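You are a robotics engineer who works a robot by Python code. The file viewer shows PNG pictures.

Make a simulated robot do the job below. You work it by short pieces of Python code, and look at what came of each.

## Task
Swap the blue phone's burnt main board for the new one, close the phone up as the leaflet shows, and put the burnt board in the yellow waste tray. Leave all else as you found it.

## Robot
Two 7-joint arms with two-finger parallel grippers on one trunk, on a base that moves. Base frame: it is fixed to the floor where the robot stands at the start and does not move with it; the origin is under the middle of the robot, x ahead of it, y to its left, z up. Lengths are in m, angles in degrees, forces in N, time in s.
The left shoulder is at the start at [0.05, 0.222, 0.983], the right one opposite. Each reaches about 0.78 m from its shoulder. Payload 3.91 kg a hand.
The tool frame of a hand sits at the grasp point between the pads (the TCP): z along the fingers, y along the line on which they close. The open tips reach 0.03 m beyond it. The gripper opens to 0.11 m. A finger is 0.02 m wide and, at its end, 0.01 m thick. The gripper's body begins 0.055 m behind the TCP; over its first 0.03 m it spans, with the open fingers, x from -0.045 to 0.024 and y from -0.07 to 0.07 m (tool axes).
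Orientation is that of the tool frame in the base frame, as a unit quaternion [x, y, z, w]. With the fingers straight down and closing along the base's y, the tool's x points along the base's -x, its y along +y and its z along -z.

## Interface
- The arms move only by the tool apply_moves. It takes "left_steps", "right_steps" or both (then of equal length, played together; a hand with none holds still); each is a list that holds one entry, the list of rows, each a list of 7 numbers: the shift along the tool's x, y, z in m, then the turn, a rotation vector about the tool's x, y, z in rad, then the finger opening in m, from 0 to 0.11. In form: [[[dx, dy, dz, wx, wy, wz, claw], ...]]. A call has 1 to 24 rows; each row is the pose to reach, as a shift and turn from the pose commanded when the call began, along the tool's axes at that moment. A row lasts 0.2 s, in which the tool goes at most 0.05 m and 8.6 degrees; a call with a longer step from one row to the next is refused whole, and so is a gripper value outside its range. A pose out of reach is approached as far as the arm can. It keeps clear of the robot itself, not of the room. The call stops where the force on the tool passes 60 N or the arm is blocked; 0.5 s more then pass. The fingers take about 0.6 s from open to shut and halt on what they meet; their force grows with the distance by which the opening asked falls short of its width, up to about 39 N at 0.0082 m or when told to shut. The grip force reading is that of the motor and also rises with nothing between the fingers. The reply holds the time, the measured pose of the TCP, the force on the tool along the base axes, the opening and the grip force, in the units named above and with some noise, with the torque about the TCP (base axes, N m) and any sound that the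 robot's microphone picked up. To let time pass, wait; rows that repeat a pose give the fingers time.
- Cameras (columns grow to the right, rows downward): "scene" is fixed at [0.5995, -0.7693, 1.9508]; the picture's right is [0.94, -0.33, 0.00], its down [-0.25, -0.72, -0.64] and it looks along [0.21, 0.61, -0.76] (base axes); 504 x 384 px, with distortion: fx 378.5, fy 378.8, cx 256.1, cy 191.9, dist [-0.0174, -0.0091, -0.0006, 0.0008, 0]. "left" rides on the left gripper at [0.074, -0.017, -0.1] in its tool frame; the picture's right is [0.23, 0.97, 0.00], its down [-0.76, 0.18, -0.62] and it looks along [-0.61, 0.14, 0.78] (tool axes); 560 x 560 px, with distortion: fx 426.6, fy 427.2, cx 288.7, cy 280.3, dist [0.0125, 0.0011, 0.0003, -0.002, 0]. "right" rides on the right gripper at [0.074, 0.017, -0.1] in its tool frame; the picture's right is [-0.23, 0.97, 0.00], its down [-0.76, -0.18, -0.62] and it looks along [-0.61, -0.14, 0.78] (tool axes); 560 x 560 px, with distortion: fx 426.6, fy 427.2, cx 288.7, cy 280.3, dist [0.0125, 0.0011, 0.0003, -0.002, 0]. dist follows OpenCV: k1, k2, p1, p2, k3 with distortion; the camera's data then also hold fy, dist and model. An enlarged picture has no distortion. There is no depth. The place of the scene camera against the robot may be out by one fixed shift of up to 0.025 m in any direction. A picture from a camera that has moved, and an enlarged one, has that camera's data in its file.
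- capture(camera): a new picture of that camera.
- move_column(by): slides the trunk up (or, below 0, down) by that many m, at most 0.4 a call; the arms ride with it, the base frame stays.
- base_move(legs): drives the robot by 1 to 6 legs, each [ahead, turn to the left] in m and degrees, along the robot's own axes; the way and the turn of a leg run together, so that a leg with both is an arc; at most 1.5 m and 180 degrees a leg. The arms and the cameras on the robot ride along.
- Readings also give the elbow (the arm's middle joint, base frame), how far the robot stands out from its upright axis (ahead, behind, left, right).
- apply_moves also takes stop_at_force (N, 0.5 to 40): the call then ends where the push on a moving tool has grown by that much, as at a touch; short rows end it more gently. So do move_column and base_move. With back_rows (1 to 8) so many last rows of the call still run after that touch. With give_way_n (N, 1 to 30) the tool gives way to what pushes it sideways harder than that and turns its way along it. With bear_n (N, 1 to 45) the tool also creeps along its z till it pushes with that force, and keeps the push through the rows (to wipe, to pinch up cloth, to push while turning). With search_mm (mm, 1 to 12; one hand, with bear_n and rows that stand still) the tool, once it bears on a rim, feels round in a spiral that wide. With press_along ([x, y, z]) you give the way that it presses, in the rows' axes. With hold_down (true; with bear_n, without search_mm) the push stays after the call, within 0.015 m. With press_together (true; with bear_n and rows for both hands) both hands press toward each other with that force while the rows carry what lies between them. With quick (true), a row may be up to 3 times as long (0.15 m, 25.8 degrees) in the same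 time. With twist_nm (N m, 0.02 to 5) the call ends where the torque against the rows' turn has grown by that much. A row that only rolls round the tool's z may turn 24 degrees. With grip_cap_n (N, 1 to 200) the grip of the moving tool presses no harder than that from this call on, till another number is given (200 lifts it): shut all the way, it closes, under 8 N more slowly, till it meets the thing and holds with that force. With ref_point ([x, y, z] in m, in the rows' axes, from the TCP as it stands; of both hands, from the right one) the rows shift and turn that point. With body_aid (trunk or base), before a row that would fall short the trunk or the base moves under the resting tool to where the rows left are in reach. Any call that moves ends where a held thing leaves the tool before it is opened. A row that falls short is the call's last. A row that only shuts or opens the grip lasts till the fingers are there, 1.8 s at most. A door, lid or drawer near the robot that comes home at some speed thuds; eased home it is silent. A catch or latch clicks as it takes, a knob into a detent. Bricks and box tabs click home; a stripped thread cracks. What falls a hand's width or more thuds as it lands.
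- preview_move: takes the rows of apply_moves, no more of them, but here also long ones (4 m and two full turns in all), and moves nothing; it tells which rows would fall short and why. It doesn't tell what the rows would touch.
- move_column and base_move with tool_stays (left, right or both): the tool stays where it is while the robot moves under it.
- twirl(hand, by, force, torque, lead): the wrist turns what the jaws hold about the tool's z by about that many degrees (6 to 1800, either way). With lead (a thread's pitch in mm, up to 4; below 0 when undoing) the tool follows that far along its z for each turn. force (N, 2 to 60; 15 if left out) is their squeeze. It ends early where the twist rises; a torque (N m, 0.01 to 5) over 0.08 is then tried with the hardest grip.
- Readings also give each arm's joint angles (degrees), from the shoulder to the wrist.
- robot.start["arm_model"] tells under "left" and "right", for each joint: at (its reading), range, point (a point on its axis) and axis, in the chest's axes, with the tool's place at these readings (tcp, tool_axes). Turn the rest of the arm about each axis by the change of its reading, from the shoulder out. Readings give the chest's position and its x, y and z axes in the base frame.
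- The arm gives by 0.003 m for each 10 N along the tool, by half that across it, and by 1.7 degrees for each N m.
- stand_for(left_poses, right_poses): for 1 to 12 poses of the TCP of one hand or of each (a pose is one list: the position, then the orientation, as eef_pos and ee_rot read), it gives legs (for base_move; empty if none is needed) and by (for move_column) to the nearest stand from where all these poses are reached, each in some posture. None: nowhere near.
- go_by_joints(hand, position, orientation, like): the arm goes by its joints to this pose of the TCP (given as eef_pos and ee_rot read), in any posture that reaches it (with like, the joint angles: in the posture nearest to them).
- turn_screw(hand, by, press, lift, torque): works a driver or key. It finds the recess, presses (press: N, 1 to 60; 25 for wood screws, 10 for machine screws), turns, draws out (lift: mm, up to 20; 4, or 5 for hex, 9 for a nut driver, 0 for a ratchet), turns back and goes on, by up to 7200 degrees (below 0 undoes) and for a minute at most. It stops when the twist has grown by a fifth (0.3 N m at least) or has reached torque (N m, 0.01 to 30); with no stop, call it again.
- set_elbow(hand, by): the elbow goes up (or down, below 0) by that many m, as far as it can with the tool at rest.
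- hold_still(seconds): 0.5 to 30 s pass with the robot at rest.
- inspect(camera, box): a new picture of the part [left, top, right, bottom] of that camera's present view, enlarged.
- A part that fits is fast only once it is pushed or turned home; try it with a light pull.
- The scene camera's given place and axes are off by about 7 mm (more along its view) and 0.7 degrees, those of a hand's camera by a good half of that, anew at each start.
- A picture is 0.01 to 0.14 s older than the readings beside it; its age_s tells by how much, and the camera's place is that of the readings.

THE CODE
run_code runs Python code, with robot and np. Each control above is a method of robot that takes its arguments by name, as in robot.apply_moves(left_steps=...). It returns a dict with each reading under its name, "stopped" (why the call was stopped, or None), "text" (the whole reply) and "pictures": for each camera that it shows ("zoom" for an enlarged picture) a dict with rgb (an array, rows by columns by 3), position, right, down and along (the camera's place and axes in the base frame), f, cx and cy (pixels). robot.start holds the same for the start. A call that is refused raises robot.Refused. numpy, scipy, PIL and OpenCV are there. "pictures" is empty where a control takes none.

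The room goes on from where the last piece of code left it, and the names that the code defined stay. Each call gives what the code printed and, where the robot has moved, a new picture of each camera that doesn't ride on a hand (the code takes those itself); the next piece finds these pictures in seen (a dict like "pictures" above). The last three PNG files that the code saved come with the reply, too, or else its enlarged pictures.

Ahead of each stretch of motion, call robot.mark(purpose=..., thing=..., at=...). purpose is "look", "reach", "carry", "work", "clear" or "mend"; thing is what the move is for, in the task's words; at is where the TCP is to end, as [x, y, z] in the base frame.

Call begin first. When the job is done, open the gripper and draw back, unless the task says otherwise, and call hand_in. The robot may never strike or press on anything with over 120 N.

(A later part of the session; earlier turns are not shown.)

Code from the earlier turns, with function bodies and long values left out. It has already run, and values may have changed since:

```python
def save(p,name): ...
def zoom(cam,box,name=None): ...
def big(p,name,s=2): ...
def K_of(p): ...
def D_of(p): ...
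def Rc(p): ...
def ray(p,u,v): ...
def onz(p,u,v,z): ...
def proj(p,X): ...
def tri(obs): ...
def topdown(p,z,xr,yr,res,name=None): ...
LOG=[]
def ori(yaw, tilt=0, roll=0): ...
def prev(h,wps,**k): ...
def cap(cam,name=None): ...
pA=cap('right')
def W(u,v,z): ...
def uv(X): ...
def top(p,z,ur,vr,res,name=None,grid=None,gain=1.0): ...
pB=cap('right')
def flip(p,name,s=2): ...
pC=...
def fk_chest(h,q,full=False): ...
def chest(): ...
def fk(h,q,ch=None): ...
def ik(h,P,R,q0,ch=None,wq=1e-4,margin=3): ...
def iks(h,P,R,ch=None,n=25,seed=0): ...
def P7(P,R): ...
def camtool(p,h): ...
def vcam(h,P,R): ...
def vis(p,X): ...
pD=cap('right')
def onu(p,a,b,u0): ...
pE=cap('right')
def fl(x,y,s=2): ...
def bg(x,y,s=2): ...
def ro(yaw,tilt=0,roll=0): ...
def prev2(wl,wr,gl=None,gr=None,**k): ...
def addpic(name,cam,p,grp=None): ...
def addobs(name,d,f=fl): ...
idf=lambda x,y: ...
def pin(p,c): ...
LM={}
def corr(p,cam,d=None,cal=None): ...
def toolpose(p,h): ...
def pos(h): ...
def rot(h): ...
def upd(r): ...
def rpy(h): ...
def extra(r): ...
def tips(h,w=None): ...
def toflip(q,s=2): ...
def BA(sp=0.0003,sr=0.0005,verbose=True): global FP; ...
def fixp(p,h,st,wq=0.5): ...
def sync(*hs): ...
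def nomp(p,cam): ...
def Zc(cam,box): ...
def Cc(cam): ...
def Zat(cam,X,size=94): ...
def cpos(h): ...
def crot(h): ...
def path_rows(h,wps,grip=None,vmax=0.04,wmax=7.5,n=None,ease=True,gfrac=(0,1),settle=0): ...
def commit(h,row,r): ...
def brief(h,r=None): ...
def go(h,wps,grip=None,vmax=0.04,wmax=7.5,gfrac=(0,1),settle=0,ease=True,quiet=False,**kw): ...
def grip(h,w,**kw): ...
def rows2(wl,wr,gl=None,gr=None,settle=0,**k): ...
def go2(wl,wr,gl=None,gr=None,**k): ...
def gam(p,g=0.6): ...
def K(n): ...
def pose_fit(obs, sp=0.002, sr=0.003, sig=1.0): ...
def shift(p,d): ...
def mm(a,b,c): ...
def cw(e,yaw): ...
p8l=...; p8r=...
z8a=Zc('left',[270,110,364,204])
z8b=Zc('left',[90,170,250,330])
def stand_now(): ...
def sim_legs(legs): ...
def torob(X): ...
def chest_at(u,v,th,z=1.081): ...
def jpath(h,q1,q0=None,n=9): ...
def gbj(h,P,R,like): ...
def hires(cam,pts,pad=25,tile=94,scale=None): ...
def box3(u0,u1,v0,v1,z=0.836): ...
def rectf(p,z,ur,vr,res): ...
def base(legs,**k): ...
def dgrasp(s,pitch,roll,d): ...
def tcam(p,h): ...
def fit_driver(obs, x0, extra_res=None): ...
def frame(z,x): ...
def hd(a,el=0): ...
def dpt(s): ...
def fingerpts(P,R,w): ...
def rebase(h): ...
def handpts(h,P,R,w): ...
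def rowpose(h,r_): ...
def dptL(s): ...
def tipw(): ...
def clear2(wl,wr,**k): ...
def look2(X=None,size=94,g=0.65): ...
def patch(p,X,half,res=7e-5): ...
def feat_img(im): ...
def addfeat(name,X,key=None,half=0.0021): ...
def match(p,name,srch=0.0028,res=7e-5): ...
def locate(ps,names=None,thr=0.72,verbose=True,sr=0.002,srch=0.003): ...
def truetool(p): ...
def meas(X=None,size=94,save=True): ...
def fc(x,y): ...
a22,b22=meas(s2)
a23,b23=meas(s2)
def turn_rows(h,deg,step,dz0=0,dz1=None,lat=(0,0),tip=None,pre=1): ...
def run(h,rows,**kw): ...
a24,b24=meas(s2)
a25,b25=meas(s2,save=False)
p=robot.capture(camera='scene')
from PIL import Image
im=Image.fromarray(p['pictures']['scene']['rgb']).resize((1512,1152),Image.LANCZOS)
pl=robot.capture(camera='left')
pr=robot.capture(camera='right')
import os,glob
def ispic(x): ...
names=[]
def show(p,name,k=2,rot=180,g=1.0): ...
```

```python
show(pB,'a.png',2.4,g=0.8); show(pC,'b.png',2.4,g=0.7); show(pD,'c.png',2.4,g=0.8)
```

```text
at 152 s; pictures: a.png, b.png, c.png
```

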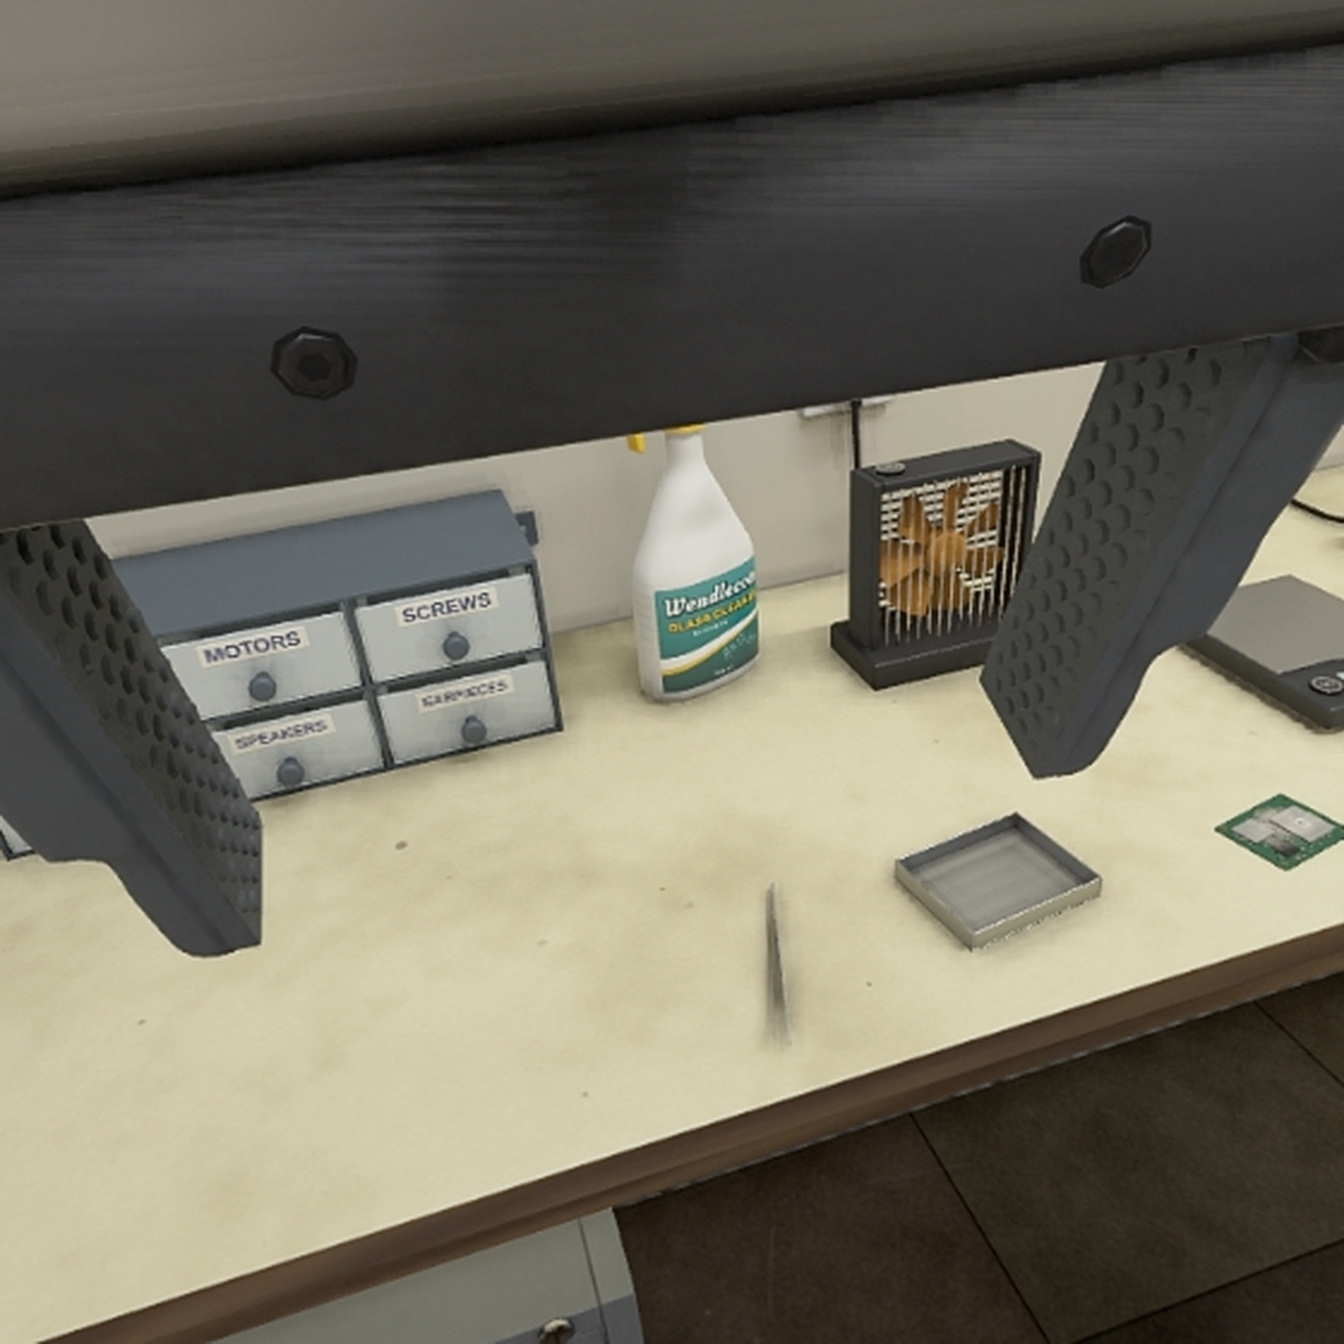

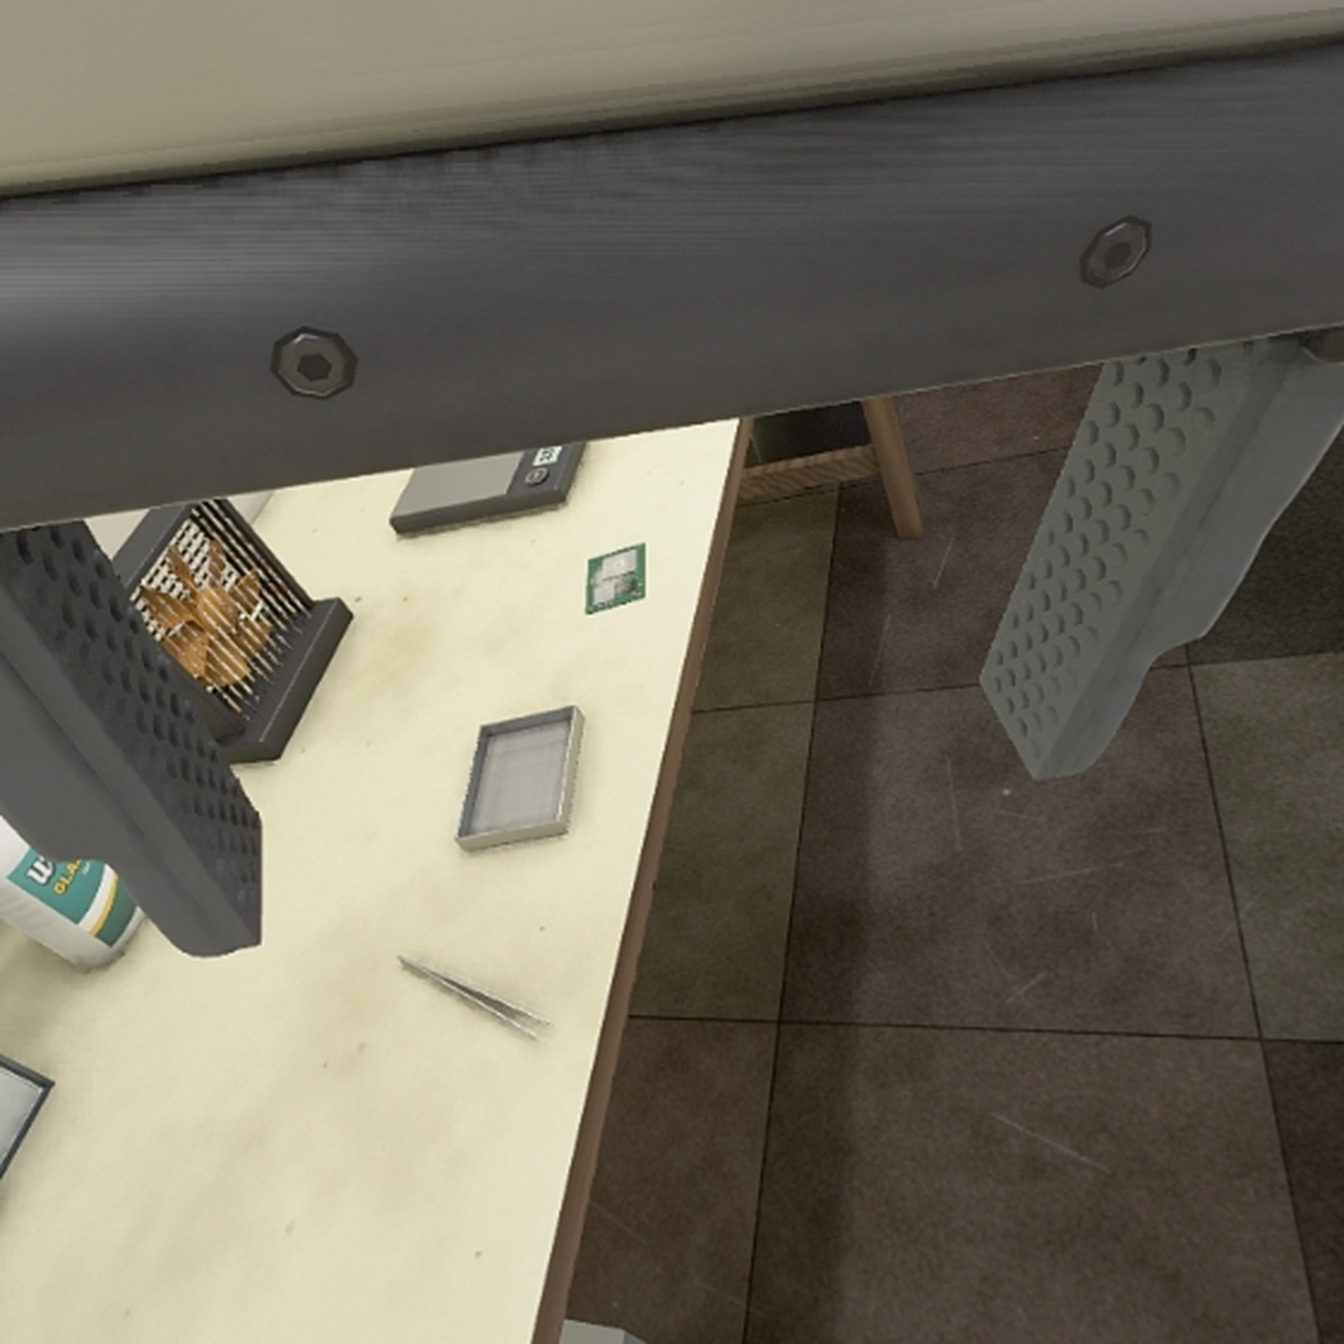

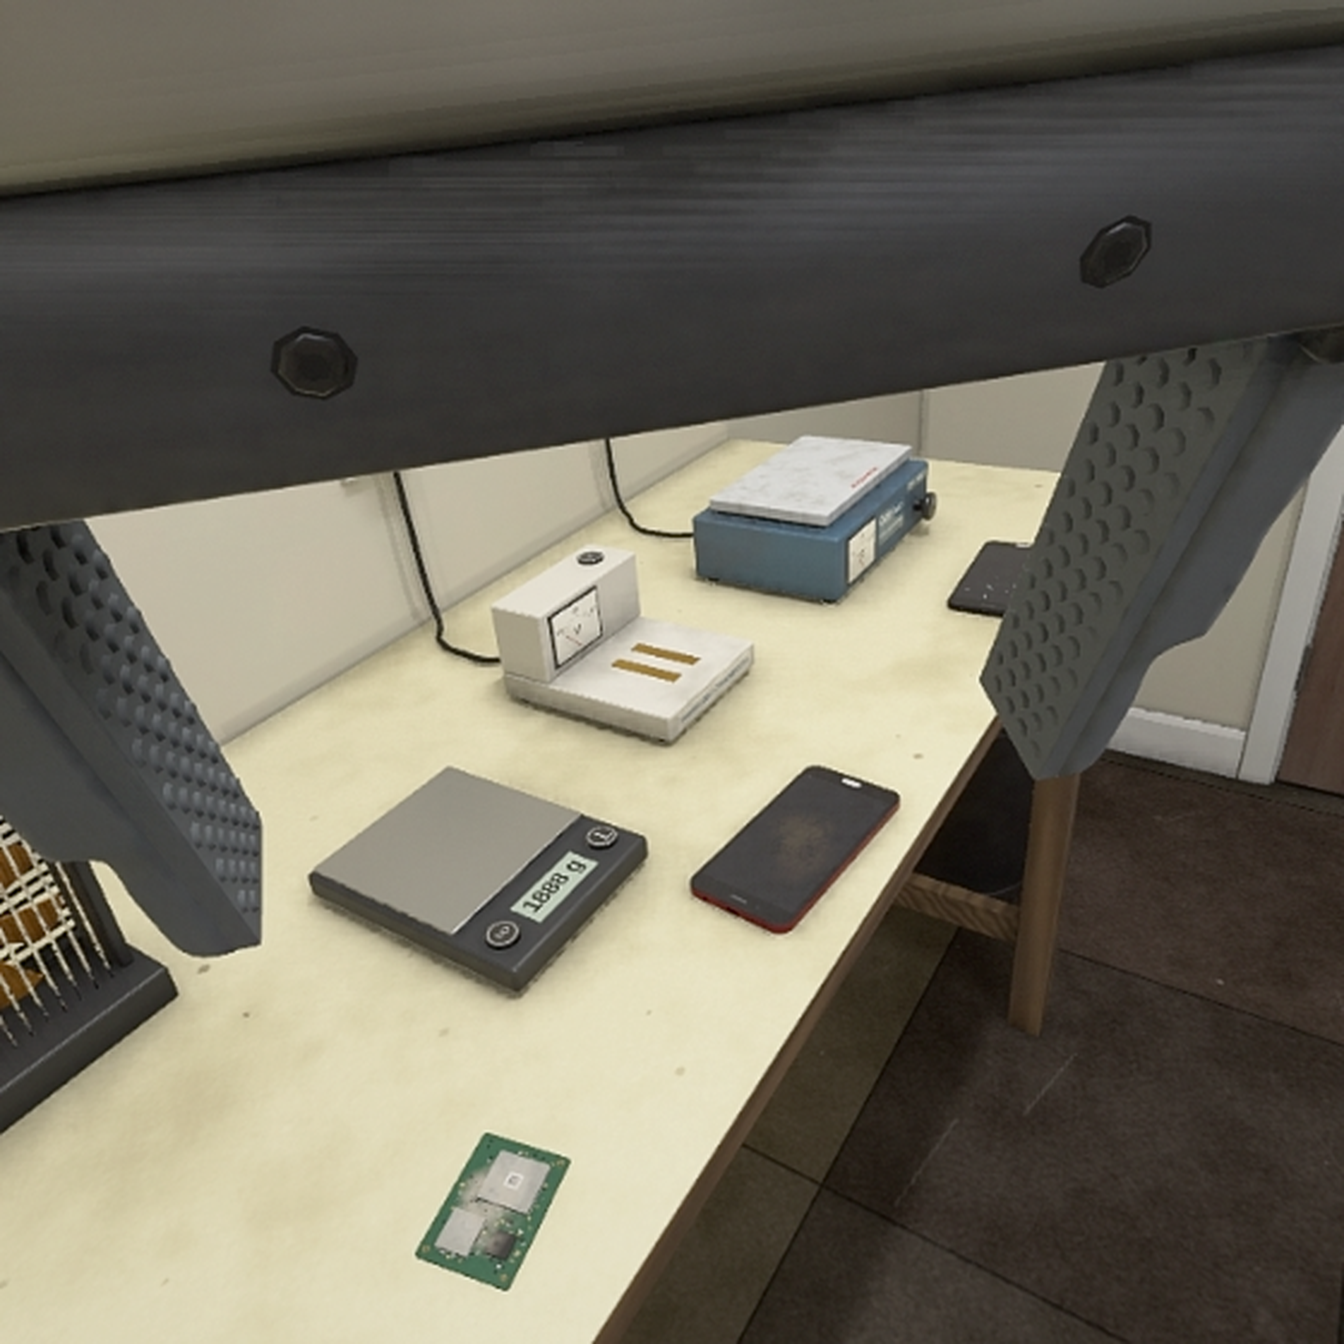

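```python
show(p8l,'a.png',2.4,g=0.8); show(z8a,'b.png',2.0,g=0.8); show(z8b,'c.png',2.0,g=0.8)
```

```text
at 152 s; pictures: a.png, b.png, c.png
```

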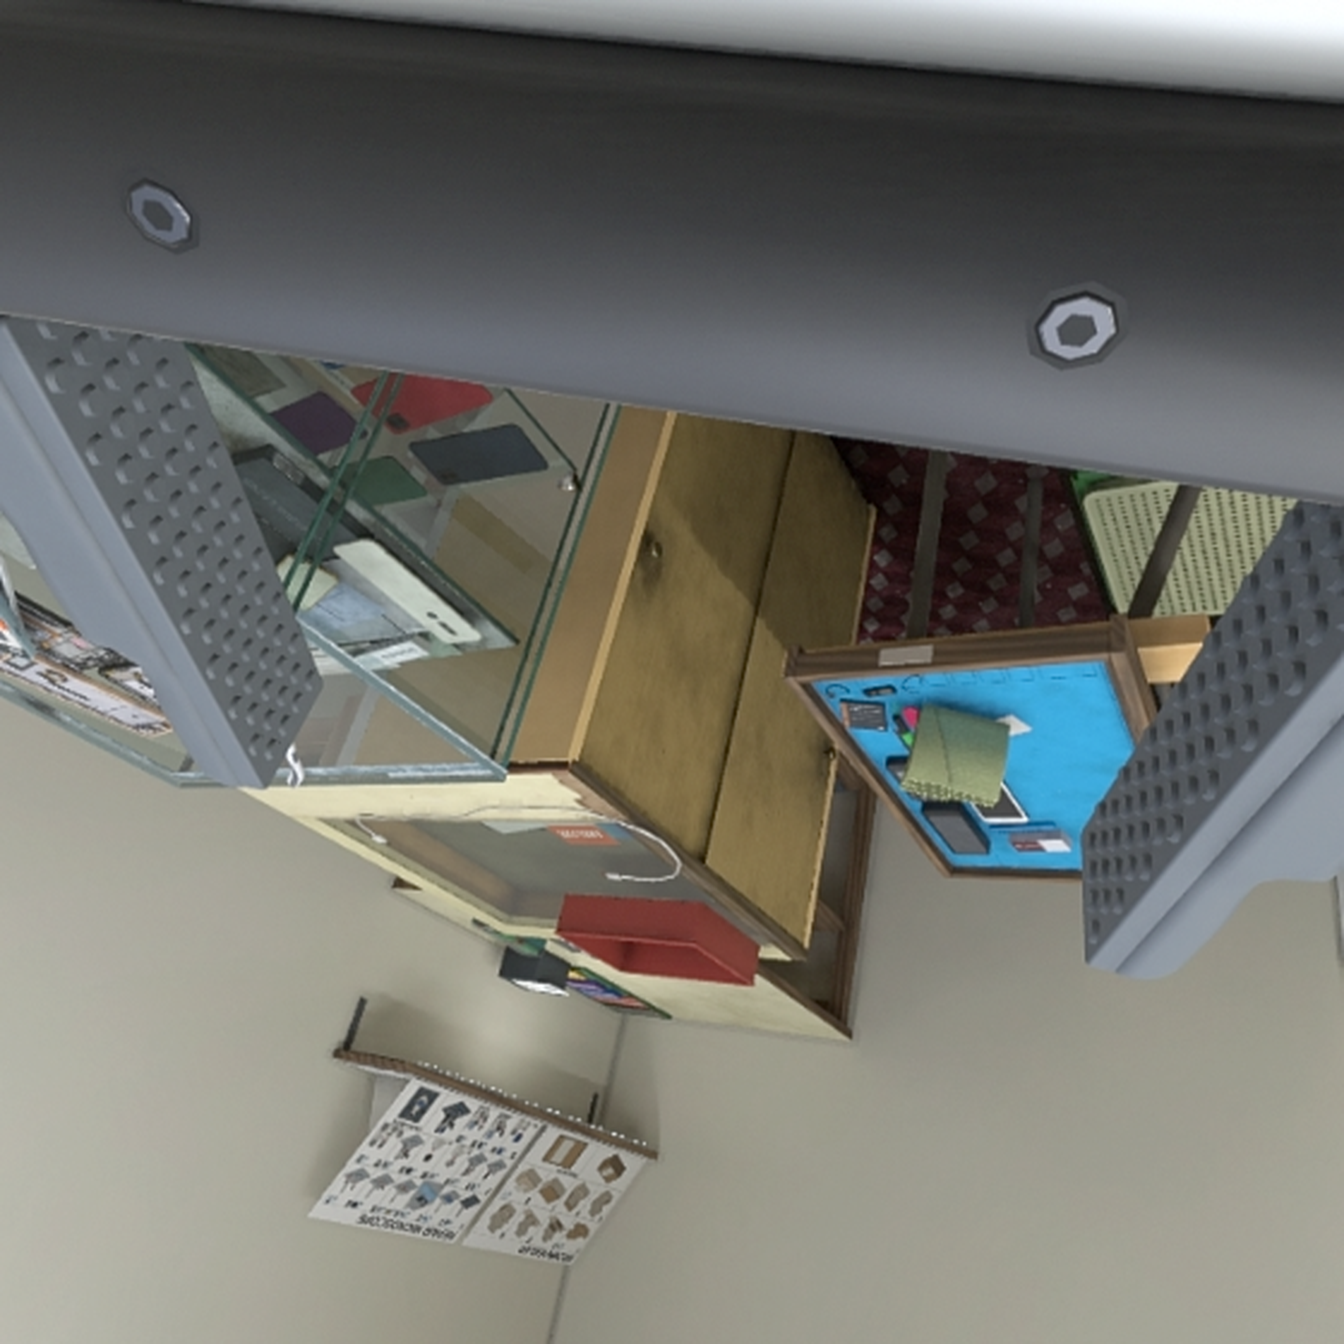

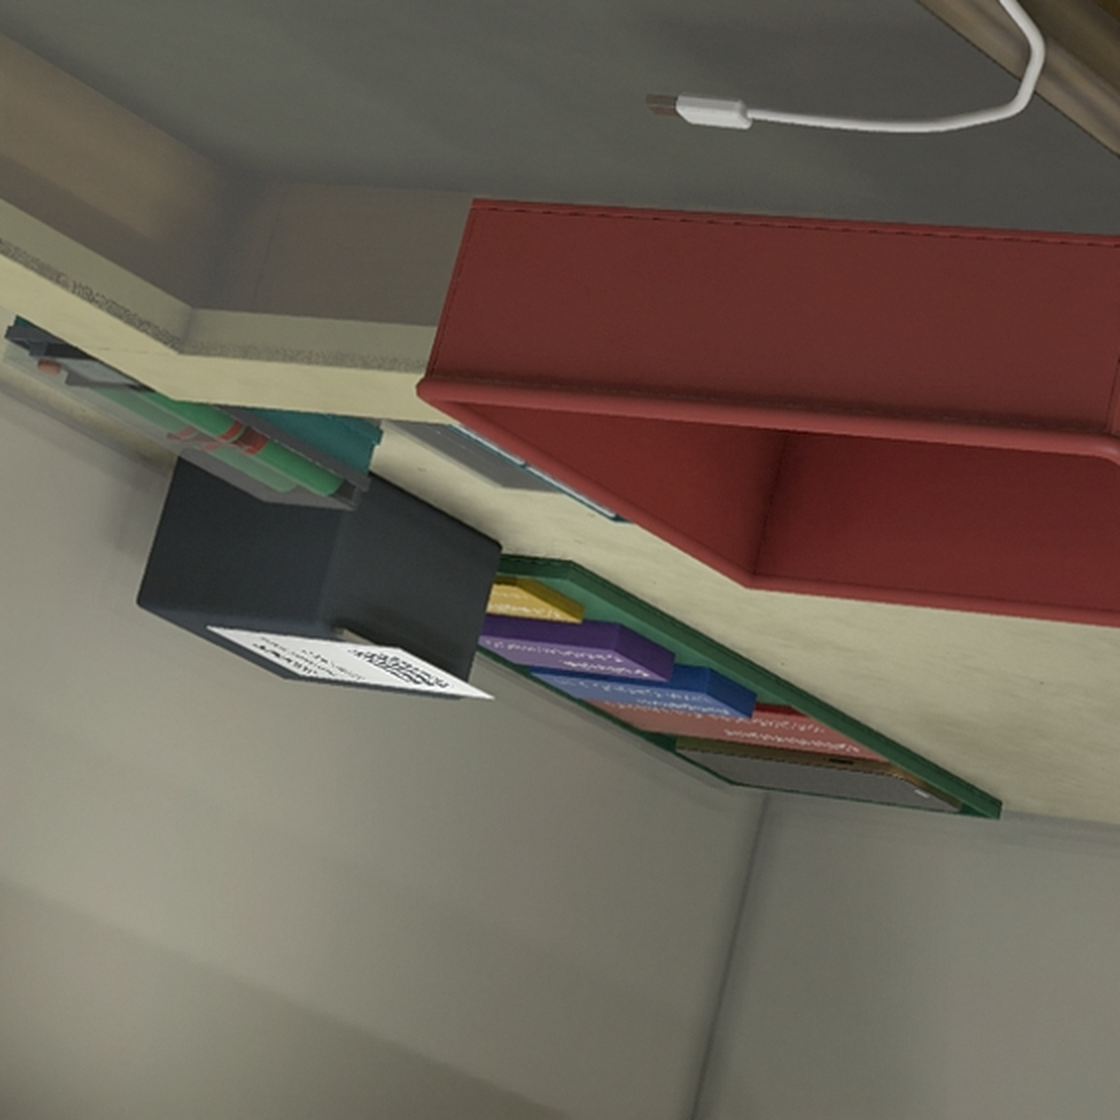

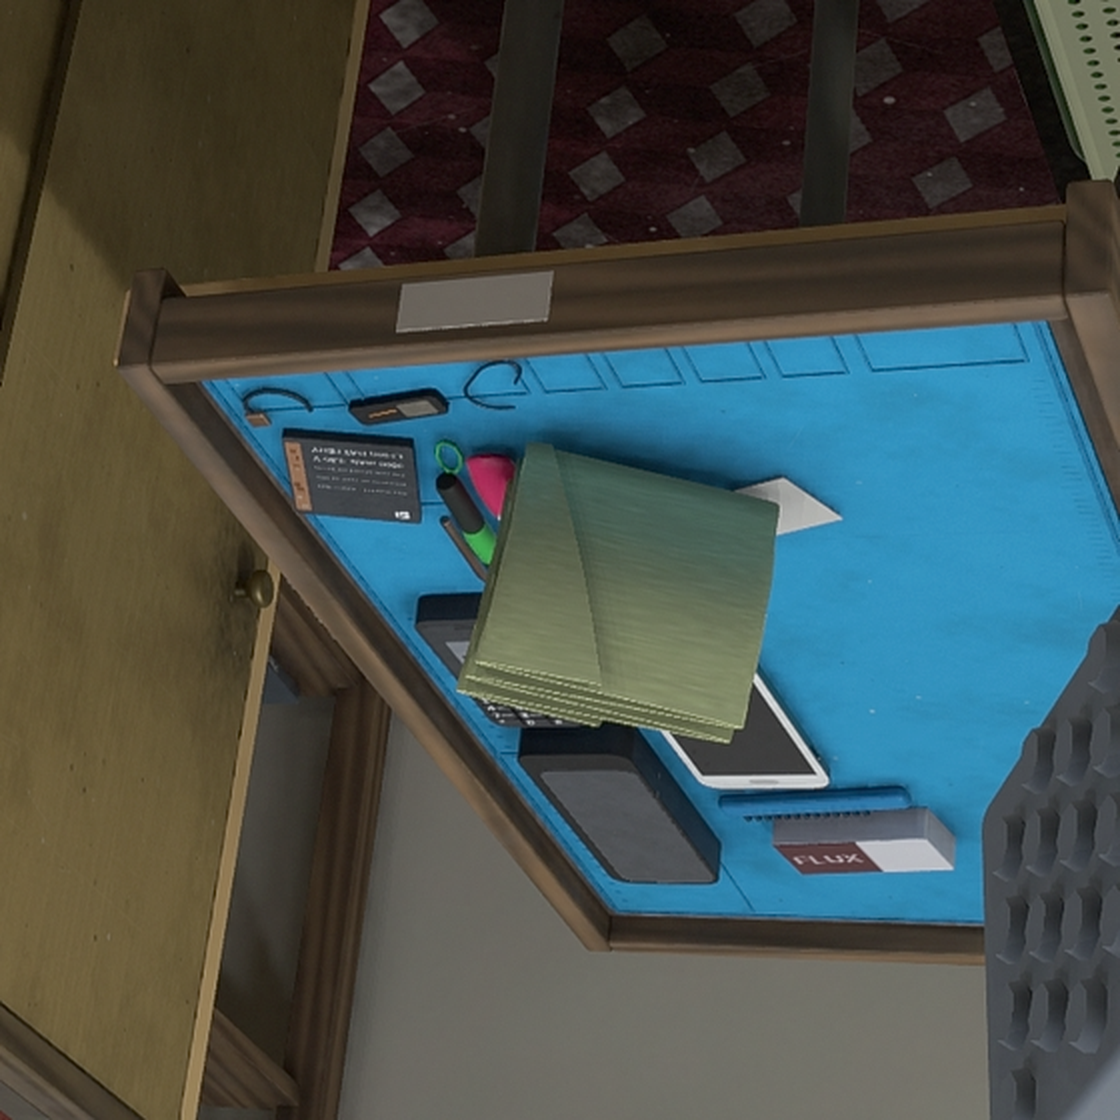

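```python
print({k:np.round(np.array(v),4).tolist() for k,v in LM.items()})
```

```text
{'H1': [1.0439, -0.5414, 0.8296], 'H2': [1.0498, -0.5626, 0.8298], 'H3': [1.0558, -0.5837, 0.8298], 'H4': [1.0616, -0.6049, 0.8299], 'H5': [1.0674, -0.626, 0.8302], 'L1': [0.7771, 0.2131, 0.8406], 'L2': [0.7782, 0.199, 0.8406], 'L3': [0.7793, 0.1875, 0.8406], 'boltL': [0.7438, 0.2527, 0.8269], 'boltR': [0.7814, 0.0499, 0.8269], 'camBL': [0.7664, 0.22, 0.8401], 'camBR': [0.7737, 0.18, 0.8401], 'camTL': [0.7836, 0.2233, 0.8401], 'camTR': [0.7912, 0.1832, 0.8401], 'corner': [0.6703, 0.2569, 0.819], 'nb1': [0.9841, -0.7973, 0.8294], 'nb2': [0.9931, -0.8325, 0.8312], 'nb3': [0.953, -0.844, 0.8318], 'nb4': [0.9426, -0.8076, 0.8308], 'tBR': [1.1519, -0.8148, 0.8363], 'tFR': [0.9462, -0.8721, 0.8365], 'cM': [0.7775, 0.2129, 0.8375], 'cR': [0.732, 0.2196, 0.8372], 'cW': [0.7787, 0.1989, 0.8373], 'cY': [0.7798, 0.1873, 0.8374], 'cn': [0.7606, 0.0881, 0.836], 'dcap': [1.2813, -0.7121, 0.8272], 'dring': [1.2487, -0.6524, 0.8262], 'dtip': [1.2273, -0.6128, 0.8256], 'ear': [0.7505, 0.2231, 0.8352], 'fx1': [0.7569, 0.1703, 0.8372], 'fx2': [0.7461, 0.1682, 0.8372], 'fx3': [0.76, 0.094, 0.8373], 'fx4': [0.7706, 0.0961, 0.8378], 'g1': [0.7598, 0.2125, 0.8368], 'g2': [0.7284, 0.2066, 0.8369], 'g3': [0.7338, 0.1782, 0.8368], 'g4': [0.765, 0.1841, 0.837], 'qr': [0.7495, 0.1037, 0.8367], 'scr1': [0.7206, 0.2063, 0.8375], 'scr2': [0.7351, 0.1699, 0.8375], 'scr3': [0.7676, 0.176, 0.8375], 'scr4': [0.8049, 0.0907, 0.8378], 'scr5': [0.7464, 0.0797, 0.8378], 'sh1': [0.765, 0.2197, 0.8364], 'sh2': [0.7169, 0.2106, 0.8368], 'sh3': [0.7255, 0.1652, 0.8365], 'sh4': [0.7733, 0.1742, 0.8369], 'tM1': [0.7706, 0.2142, 0.8354], 'tM2': [0.7716, 0.2091, 0.8354], 'y1': [0.7887, 0.1721, 0.8366], 'y2': [0.7314, 0.1614, 0.8366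], 'y3': [0.7326, 0.1554, 0.8364], 'y4': [0.7899, 0.1662, 0.8366]}
at 152 s; pictures: none, as the robot has not moved
```

```python
a,b=meas(LM['scr2']); 
flip(gam(a,0.7),'c.png',2)
```

```text
loc 22 d [ 0.32  0.64 -0.18] [-0.05  0.02  0.  ] rms 0.035 []
loc 10 d [ 0.58 -1.05  0.66] [-0.05 -0.03  0.13] rms 0.024 []
tip-target (right cam) [ 1.26 -2.25  2.61]
at 152 s; pictures: a.png, b.png, c.png
```

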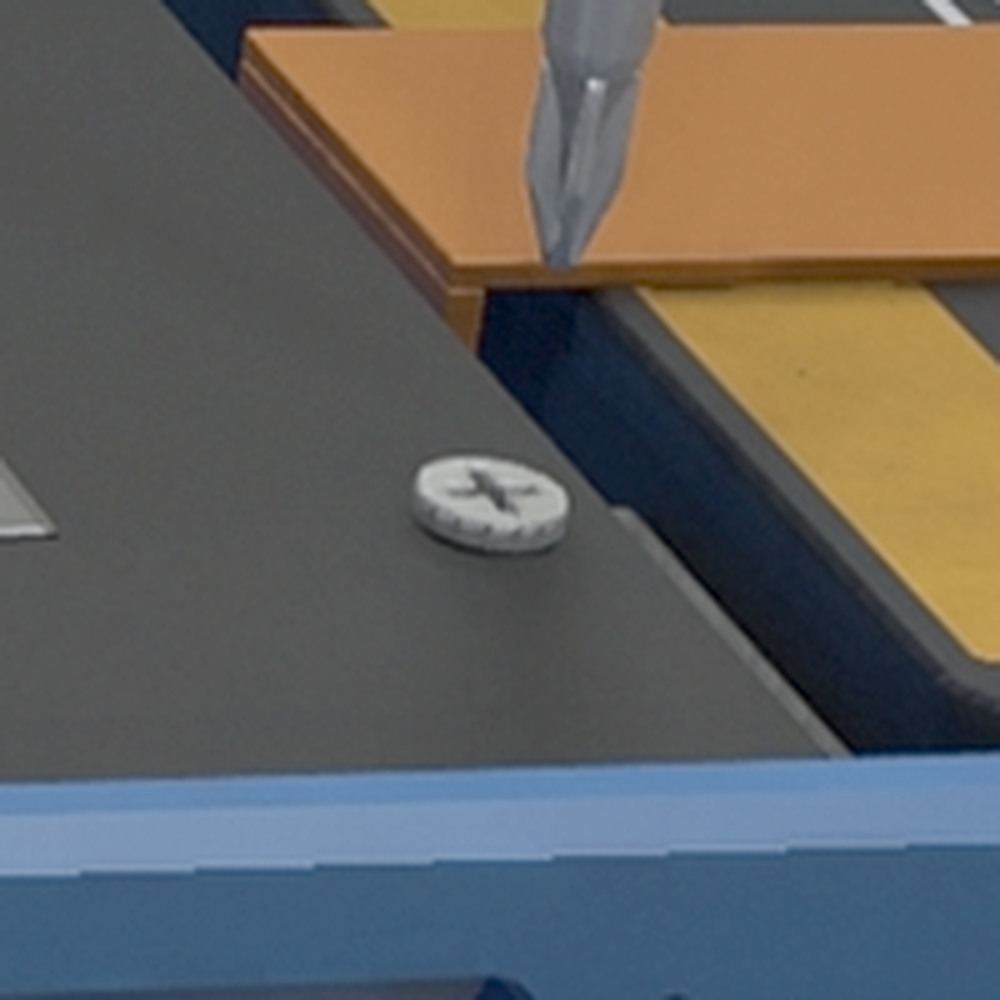

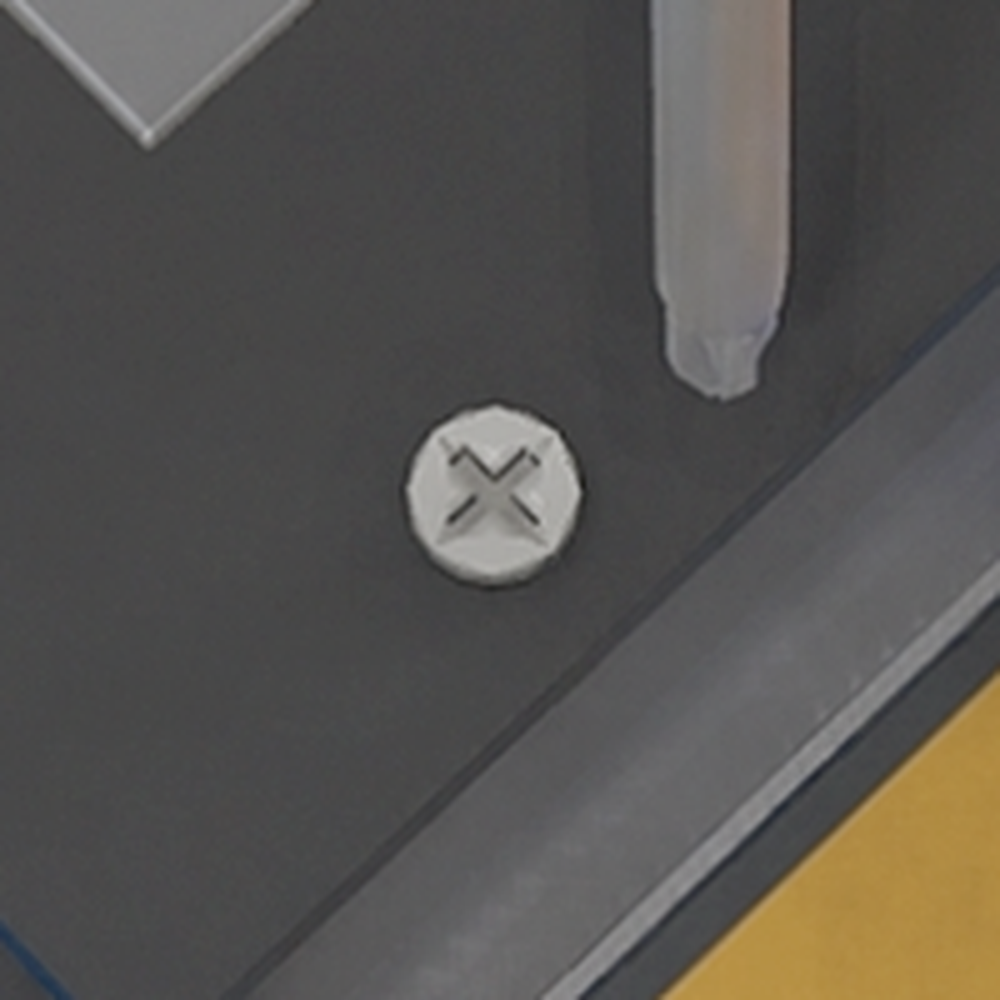

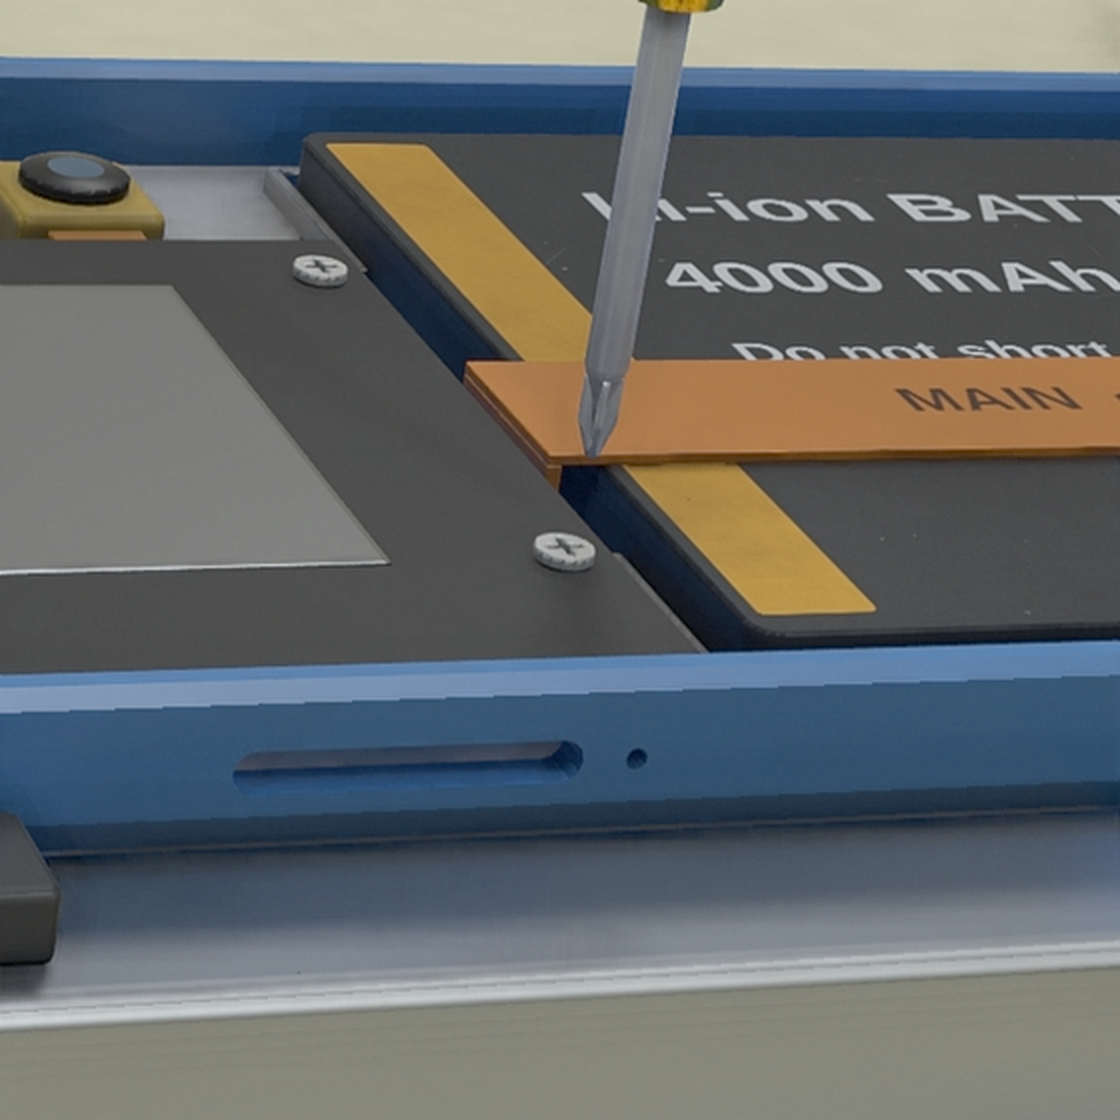

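```python
print(len(LOG),type(LOG[-1]))
for r in LOG[-9:]:
    t=r['text'] if isinstance(r,dict) else r
    print('-----'); print(str(t)[:1800])
```

```text
97, 0.293, 0.378, 0.426]
chest position: [0.4854, -0.2171, 1.0816]
chest axes: [[0.681, 0.7323, 0.0], [-0.7323, 0.681, 0.0], [0.0, 0.0, 1.0]]
-----
time_s: 81.1
left_eef_pos: [0.8236, 0.0277, 0.9804]
left_ee_rot: [0.316, 0.624, -0.325, 0.637]
left_force: [-1.4, 0.3, 0.0]
left_mean force: [-1.83, 0.2, -0.01]
left_moment: [-0.02, -0.02, -0.01]
left_grip_width: 0.0094
left_finger_force: 25.1
left_joint angles: [44.5, 19.5, -47.4, 94.8, 121.7, -53.0, -64.5]
left_elbow: [0.4386, 0.1787, 0.8873]
right_eef_pos: [0.8406, 0.0058, 1.0234]
right_ee_rot: [-0.312, 0.95, -0.009, 0.0]
right_force: [1.3, -1.0, 0.4]
right_mean force: [1.28, -0.33, -0.08]
right_moment: [-0.04, -0.05, 0.0]
right_grip_width: 0.0097
right_finger_force: 39.8
right_joint angles: [105.8, 32.5, -84.2, 102.0, -73.4, 102.0, -97.5]
right_elbow: [0.9605, -0.2482, 1.1535]
right joints allow a turn about the tool's z of: [300.0, -70.0]
trunk travel left (down, up): [-0.323, 0.159]
robot x, y, heading: [0.4845, -0.217, 46.9]
stands out: [0.497, 0.293, 0.378, 0.426]
chest position: [0.4854, -0.2171, 1.0816]
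chest axes: [[0.681, 0.7323, 0.0], [-0.7323, 0.681, 0.0], [0.0, 0.0, 1.0]]
-----
time_s: 81.7
left_eef_pos: [0.8235, 0.0275, 0.9803]
left_ee_rot: [0.313, 0.625, -0.322, 0.639]
left_force: [0.4, -0.5, 0.4]
left_mean force: [-0.86, 0.24, -0.32]
left_moment: [-0.01, 0.01, -0.01]
left_grip_width: 0.0305
left_finger_force: 0.0
left_joint angles: [44.3, 19.8, -47.4, 95.4, 121.3, -52.3, -64.2]
left_elbow: [0.4345, 0.1821, 0.8845]
right_eef_pos: [0.8401, 0.0059, 1.0233]
right_ee_rot: [-0.314, 0.949, -0.007, -0.002]
right_force: [0.7, -0.1, 0.0]
right_mean force: [0.3, -0.35, 0.07]
right_moment: [-0.02, 0.0, 0.01]
right_grip_width: 0.0097
right_finger_force: 39.2
right_joint angles: [105.8, 32.5, -84.2, 102.1, -73.3, 101.9, -97.5]
right_elbow: [0.9605, -0.2482, 1.1535]
left joints allow a turn about the tool's z of: [110.0, -260.0]
trunk travel left (down, up): [-0.323, 0.159]
robot x, y, heading: [0.4845, -0.217, 46.9]
stands out: [0.495, 0.293, 0.379, 0.426]
chest position: [0.4855, -0.2171, 1.0816]
chest axes: [[0.681, 0.7323, 0.0], [-0.7323, 0.681, 0.0], [0.0001, 0.0, 1.0]]
-----
time_s: 84.9
left_eef_pos: [0.6406, 0.2059, 0.901]
left_ee_rot: [0.16, 0.932, -0.054, 0.321]
left_force: [0.4, 0.8, 0.3]
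left_moment: [-0.02, -0.02, 0.01]
left_grip_width: 0.1077
left_finger_force: 0.1
left_joint angles: [52.9, 65.0, -52.9, 120.5, 89.9, -63.4, -18.8]
left_elbow: [0.2451, 0.2365, 1.0047]
right_eef_pos: [0.7348, 0.1689, 0.9415]
right_ee_rot: [-0.088, 0.996, 0.001, -0.001]
right_force: [-0.6, 0.1, -0.9]
right_moment: [-0.03, 0.01, 0.0]
right_grip_width: 0.0097
right_finger_force: 38.8
right_joint angles: [99.2, -3.3, -92.9, 68.0, -80.1, 90.1, -72.0]
right_elbow: [0.8544, -0.0948, 1.1283]
left joints allow a turn about the tool's z of: [150.0, -190.0]
right joints allow a turn about the tool's z of: [250.0, -100.0]
trunk travel left (down, up): [-0.323, 0.159]
robot x, y, heading: [0.4845, -0.217, 46.9]
stands out: [0.507, 0.293, 0.556, 0.293]
chest position: [0.4854, -0.2171, 1.0819]
chest axes: [[0.681, 0.7323, 0.0], [-0.7323, 0.681, 0.0], [0.0, 0.0, 1.0]]
-----
time_s: 87.0
left_eef_pos: [0.6409, 0.2055, 0.9013]
left_ee_rot: [0.16, 0.932, -0.054, 0.321]
left_force: [0.2, -1.5, -0.7]
left_moment: [-0.02, -0.02, 0.0]
left_grip_width: 0.1077
left_finger_force: 0.2
left_joint angles: [53.0, 64.9, -52.9, 120.5, 90.0, -63.5, -18.8]
left_elbow: [0.2429, 0.2367, 1.0059]
right_eef_pos: [0.7367, 0.1697, 0.9367]
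right_ee_rot: [-0.089, 0.996, 0.001, -0.001]
right_force: [0.1, 0.7, 0.1]
right_moment: [-0.01, 0.01, -0.02]
right_grip_width: 0.0097
right_finger_force: 39.0
right_joint angles: [98.7, -3.0, -93.2, 68.5, -80.5, 89.6, -71.8]
right_elbow: [0.8564, -0.0945, 1.1239]
right joints allow a turn about the tool's z of: [250.0, -100.0]
trunk travel left (down, up): [-0.323, 0.159]
robot x, y, heading: [0.4845, -0.217, 46.9]
stands out: [0.507, 0.293, 0.556, 0.293]
chest position: [0.4854, -0.2171, 1.0819]
chest axes: [[0.681, 0.7323, 0.0], [-0.7323, 0.681, 0.0], [0.0, 0.0, 1.0]]
stopped in row 8 (right hand): the force on the tool changed by as much as was asked; the commanded pose now lies on the row's line, as far along as the tool got
-----
time_s: 88.3
left_eef_pos: [0.6408, 0.2055, 0.9014]
left_ee_rot: [0.16, 0.932, -0.054, 0.321]
left_force: [-0.3, 0.1, 0.3]
left_mean force: [0.13, 0.34, -0.11]
left_moment: [-0.01, 0.0, 0.0]
left_grip_width: 0.1077
left_finger_force: 0.1
left_joint angles: [53.0, 64.9, -52.9, 120.5, 90.0, -63.5, -18.8]
left_elbow: [0.2429, 0.2367, 1.0059]
right_eef_pos: [0.7342, 0.1703, 0.9379]
right_ee_rot: [-0.089, 0.996, 0.001, -0.001]
right_force: [-0.6, 0.1, 1.9]
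right_mean force: [0.35, -0.18, 2.16]
right_moment: [0.01, 0.01, -0.01]
right_grip_width: 0.0097
right_finger_force: 38.9
right_joint angles: [98.7, -3.2, -93.2, 68.4, -80.5, 89.6, -71.8]
right_elbow: [0.855, -0.093, 1.1269]
right joints allow a turn about the tool's z of: [250.0, -100.0]
trunk travel left (down, up): [-0.323, 0.159]
robot x, y, heading: [0.4845, -0.217, 46.9]
stands out: [0.506, 0.293, 0.556, 0.293]
chest position: [0.4854, -0.2173, 1.0819]
chest axes: [[0.681, 0.7323, 0.0002], [-0.7323, 0.681, 0.0], [-0.0001, -0.0002, 1.0]]
-----
time_s: 90.9
left_eef_pos: [0.6407, 0.2054, 0.9014]
left_ee_rot: [0.16, 0.932, -0.054, 0.321]
left_force: [-0.8, 0.0, -0.5]
left_moment: [0.01, -0.02, -0.03]
left_grip_width: 0.1077
left_finger_force: 0.0
left_joint angles: [53.0, 64.9, -52.9, 120.5, 90.0, -63.5, -18.8]
left_elbow: [0.2429, 0.2367, 1.0059]
right_eef_pos: [0.7362, 0.1694, 0.9366]
right_ee_rot: [0.708, -0.707, -0.003, 0.001]
right_force: [0.2, -0.3, 5.7]
right_moment: [0.03, 0.04, 0.06]
right_grip_width: 0.0097
right_finger_force: 38.6
right_joint angles: [96.5, -2.9, -90.2, 68.3, -83.4, 91.7, -151.6]
right_elbow: [0.86, -0.0929, 1.1144]
right joints allow a turn about the tool's z of: [330.0, -20.0]
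trunk travel left (down, up): [-0.323, 0.159]
robot x, y, heading: [0.4845, -0.217, 46.9]
stands out: [0.51, 0.293, 0.556, 0.293]
chest position: [0.4852, -0.2173, 1.0819]
chest axes: [[0.681, 0.7323, 0.0004], [-0.7323, 0.681, 0.0], [-0.0002, -0.0003, 1.0]]
-----
time_s: 93.4
left_eef_pos: [0.6409, 0.2056, 0.9014]
left_ee_rot: [0.16, 0.932, -0.054, 0.321]
left_force: [0.7, -0.1, 0.2]
left_moment: [0.02, 0.01, -0.01]
left_grip_width: 0.1077
left_finger_force: 0.1
left_joint angles: [53.0, 64.9, -52.9, 120.5, 90.0, -63.5, -18.8]
left_elbow: [0.2429, 0.2367, 1.0059]
right_eef_pos: [0.7345, 0.1697, 0.9387]
right_ee_rot: [-0.088, 0.996, 0.001, -0.001]
right_force: [-0.5, -1.1, -0.8]
right_moment: [0.02, -0.02, 0.0]
right_grip_width: 0.0097
right_finger_force: 39.1
right_joint angles: [98.4, -3.2, -92.2, 68.4, -81.2, 90.5, -71.6]
right_elbow: [0.8526, -0.0948, 1.1199]
right joints allow a turn about the tool's z of: [250.0, -100.0]
trunk travel left (down, up): [-0.323, 0.159]
robot x, y, heading: [0.4845, -0.217, 46.9]
stands out: [0.506, 0.293, 0.556, 0.293]
chest position: [0.4854, -0.2171, 1.0819]
chest axes: [[0.681, 0.7323, 0.0], [-0.7323, 0.681, 0.0], [0.0, 0.0, 1.0]]
-----
time_s: 151.6
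left_eef_pos: [0.6409, 0.2038, 0.9019]
left_ee_rot: [0.16, 0.932, -0.054, 0.321]
left_force: [0.2, 0.2, -0.7]
left_moment: [-0.02, -0.02, 0.0]
left_grip_width: 0.1077
left_finger_force: 0.0
left_joint angles: [53.0, 64.9, -52.9, 120.5, 90.0, -63.5, -18.8]
left_elbow: [0.2429, 0.2367, 1.0059]
right_eef_pos: [0.737, 0.169, 0.9391]
right_ee_rot: [-0.572, 0.82, -0.003, -0.006]
right_force: [-0.3, -0.2, 0.1]
right_moment: [0.0, 0.01, 0.0]
right_grip_width: 0.0097
right_finger_force: 39.0
right_joint angles: [96.2, -3.2, -89.1, 67.5, -84.0, 93.3, -131.8]
right_elbow: [0.8545, -0.0933, 1.113]
trunk travel left (down, up): [-0.323, 0.159]
robot x, y, heading: [0.4845, -0.217, 46.9]
stands out: [0.504, 0.293, 0.556, 0.293]
chest position: [0.4854, -0.2171, 1.0821]
chest axes: [[0.681, 0.7323, 0.0], [-0.7323, 0.681, 0.0], [0.0, 0.0, 1.0]]
turned: -131.0
at 152 s; pictures: none, as the robot has not moved
```

```python
def cropat(p,X,h=70,k=4,g=0.65):
    q=proj(p,X); M=np.float32([[-k,0,k*(q[0]+h)],[0,-k,k*(q[1]+h)]])
    import cv2
    return cv2.warpAffine(gam(p,g)['rgb'],M,(2*h*k,2*h*k),flags=cv2.INTER_CUBIC)
X=LM['scr2']
r1=np.hstack([cropat(p,X,50,4) for p in (a22,a23,a24,a25)]); r2=np.hstack([cropat(p,X,50,4) for p in (b22,b23,b24,b25)])
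Image.fromarray(np.vstack([r1,r2])).save('a.png')
```

```text
at 152 s; pictures: a.png
```

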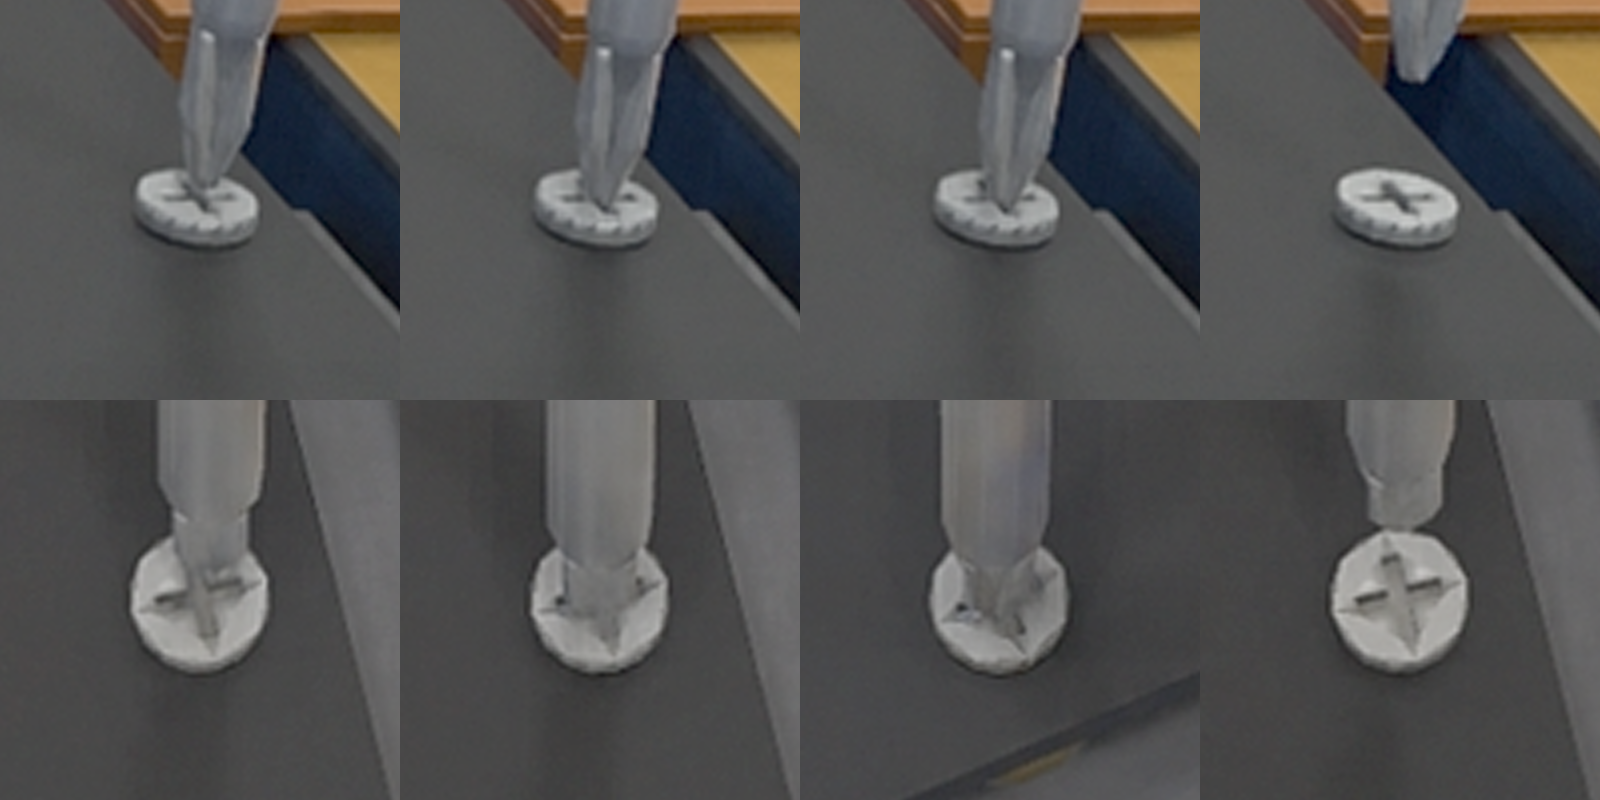

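View /tmp/leaf.png

```text
The path /tmp/leaf.png does not exist. Please provide a valid path.
```

```python
im=Image.open('leaf.png'); print(im.size, os.getcwd()); im.save('a.png')
```

```text
(504, 383) /workdir/runs/start0
at 152 s; pictures: a.png
```

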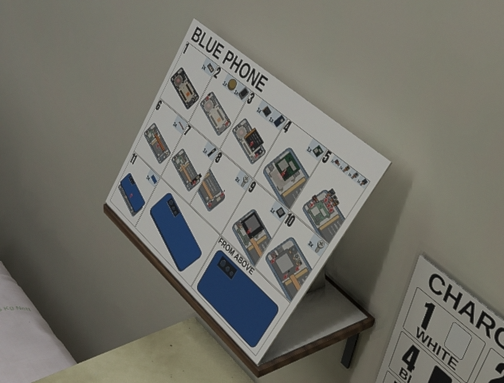

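```python
import cv2
z=Zc('scene',[290,75,374,139]); show(z,'a.png',3,rot=0)
z=Zc('scene',[250,45,334,109]); show(z,'b.png',3,rot=0)
z=Zc('scene',[280,25,364,89]); show(z,'c.png',3,rot=0)
```

```text
at 152 s; pictures: a.png, b.png, c.png
```

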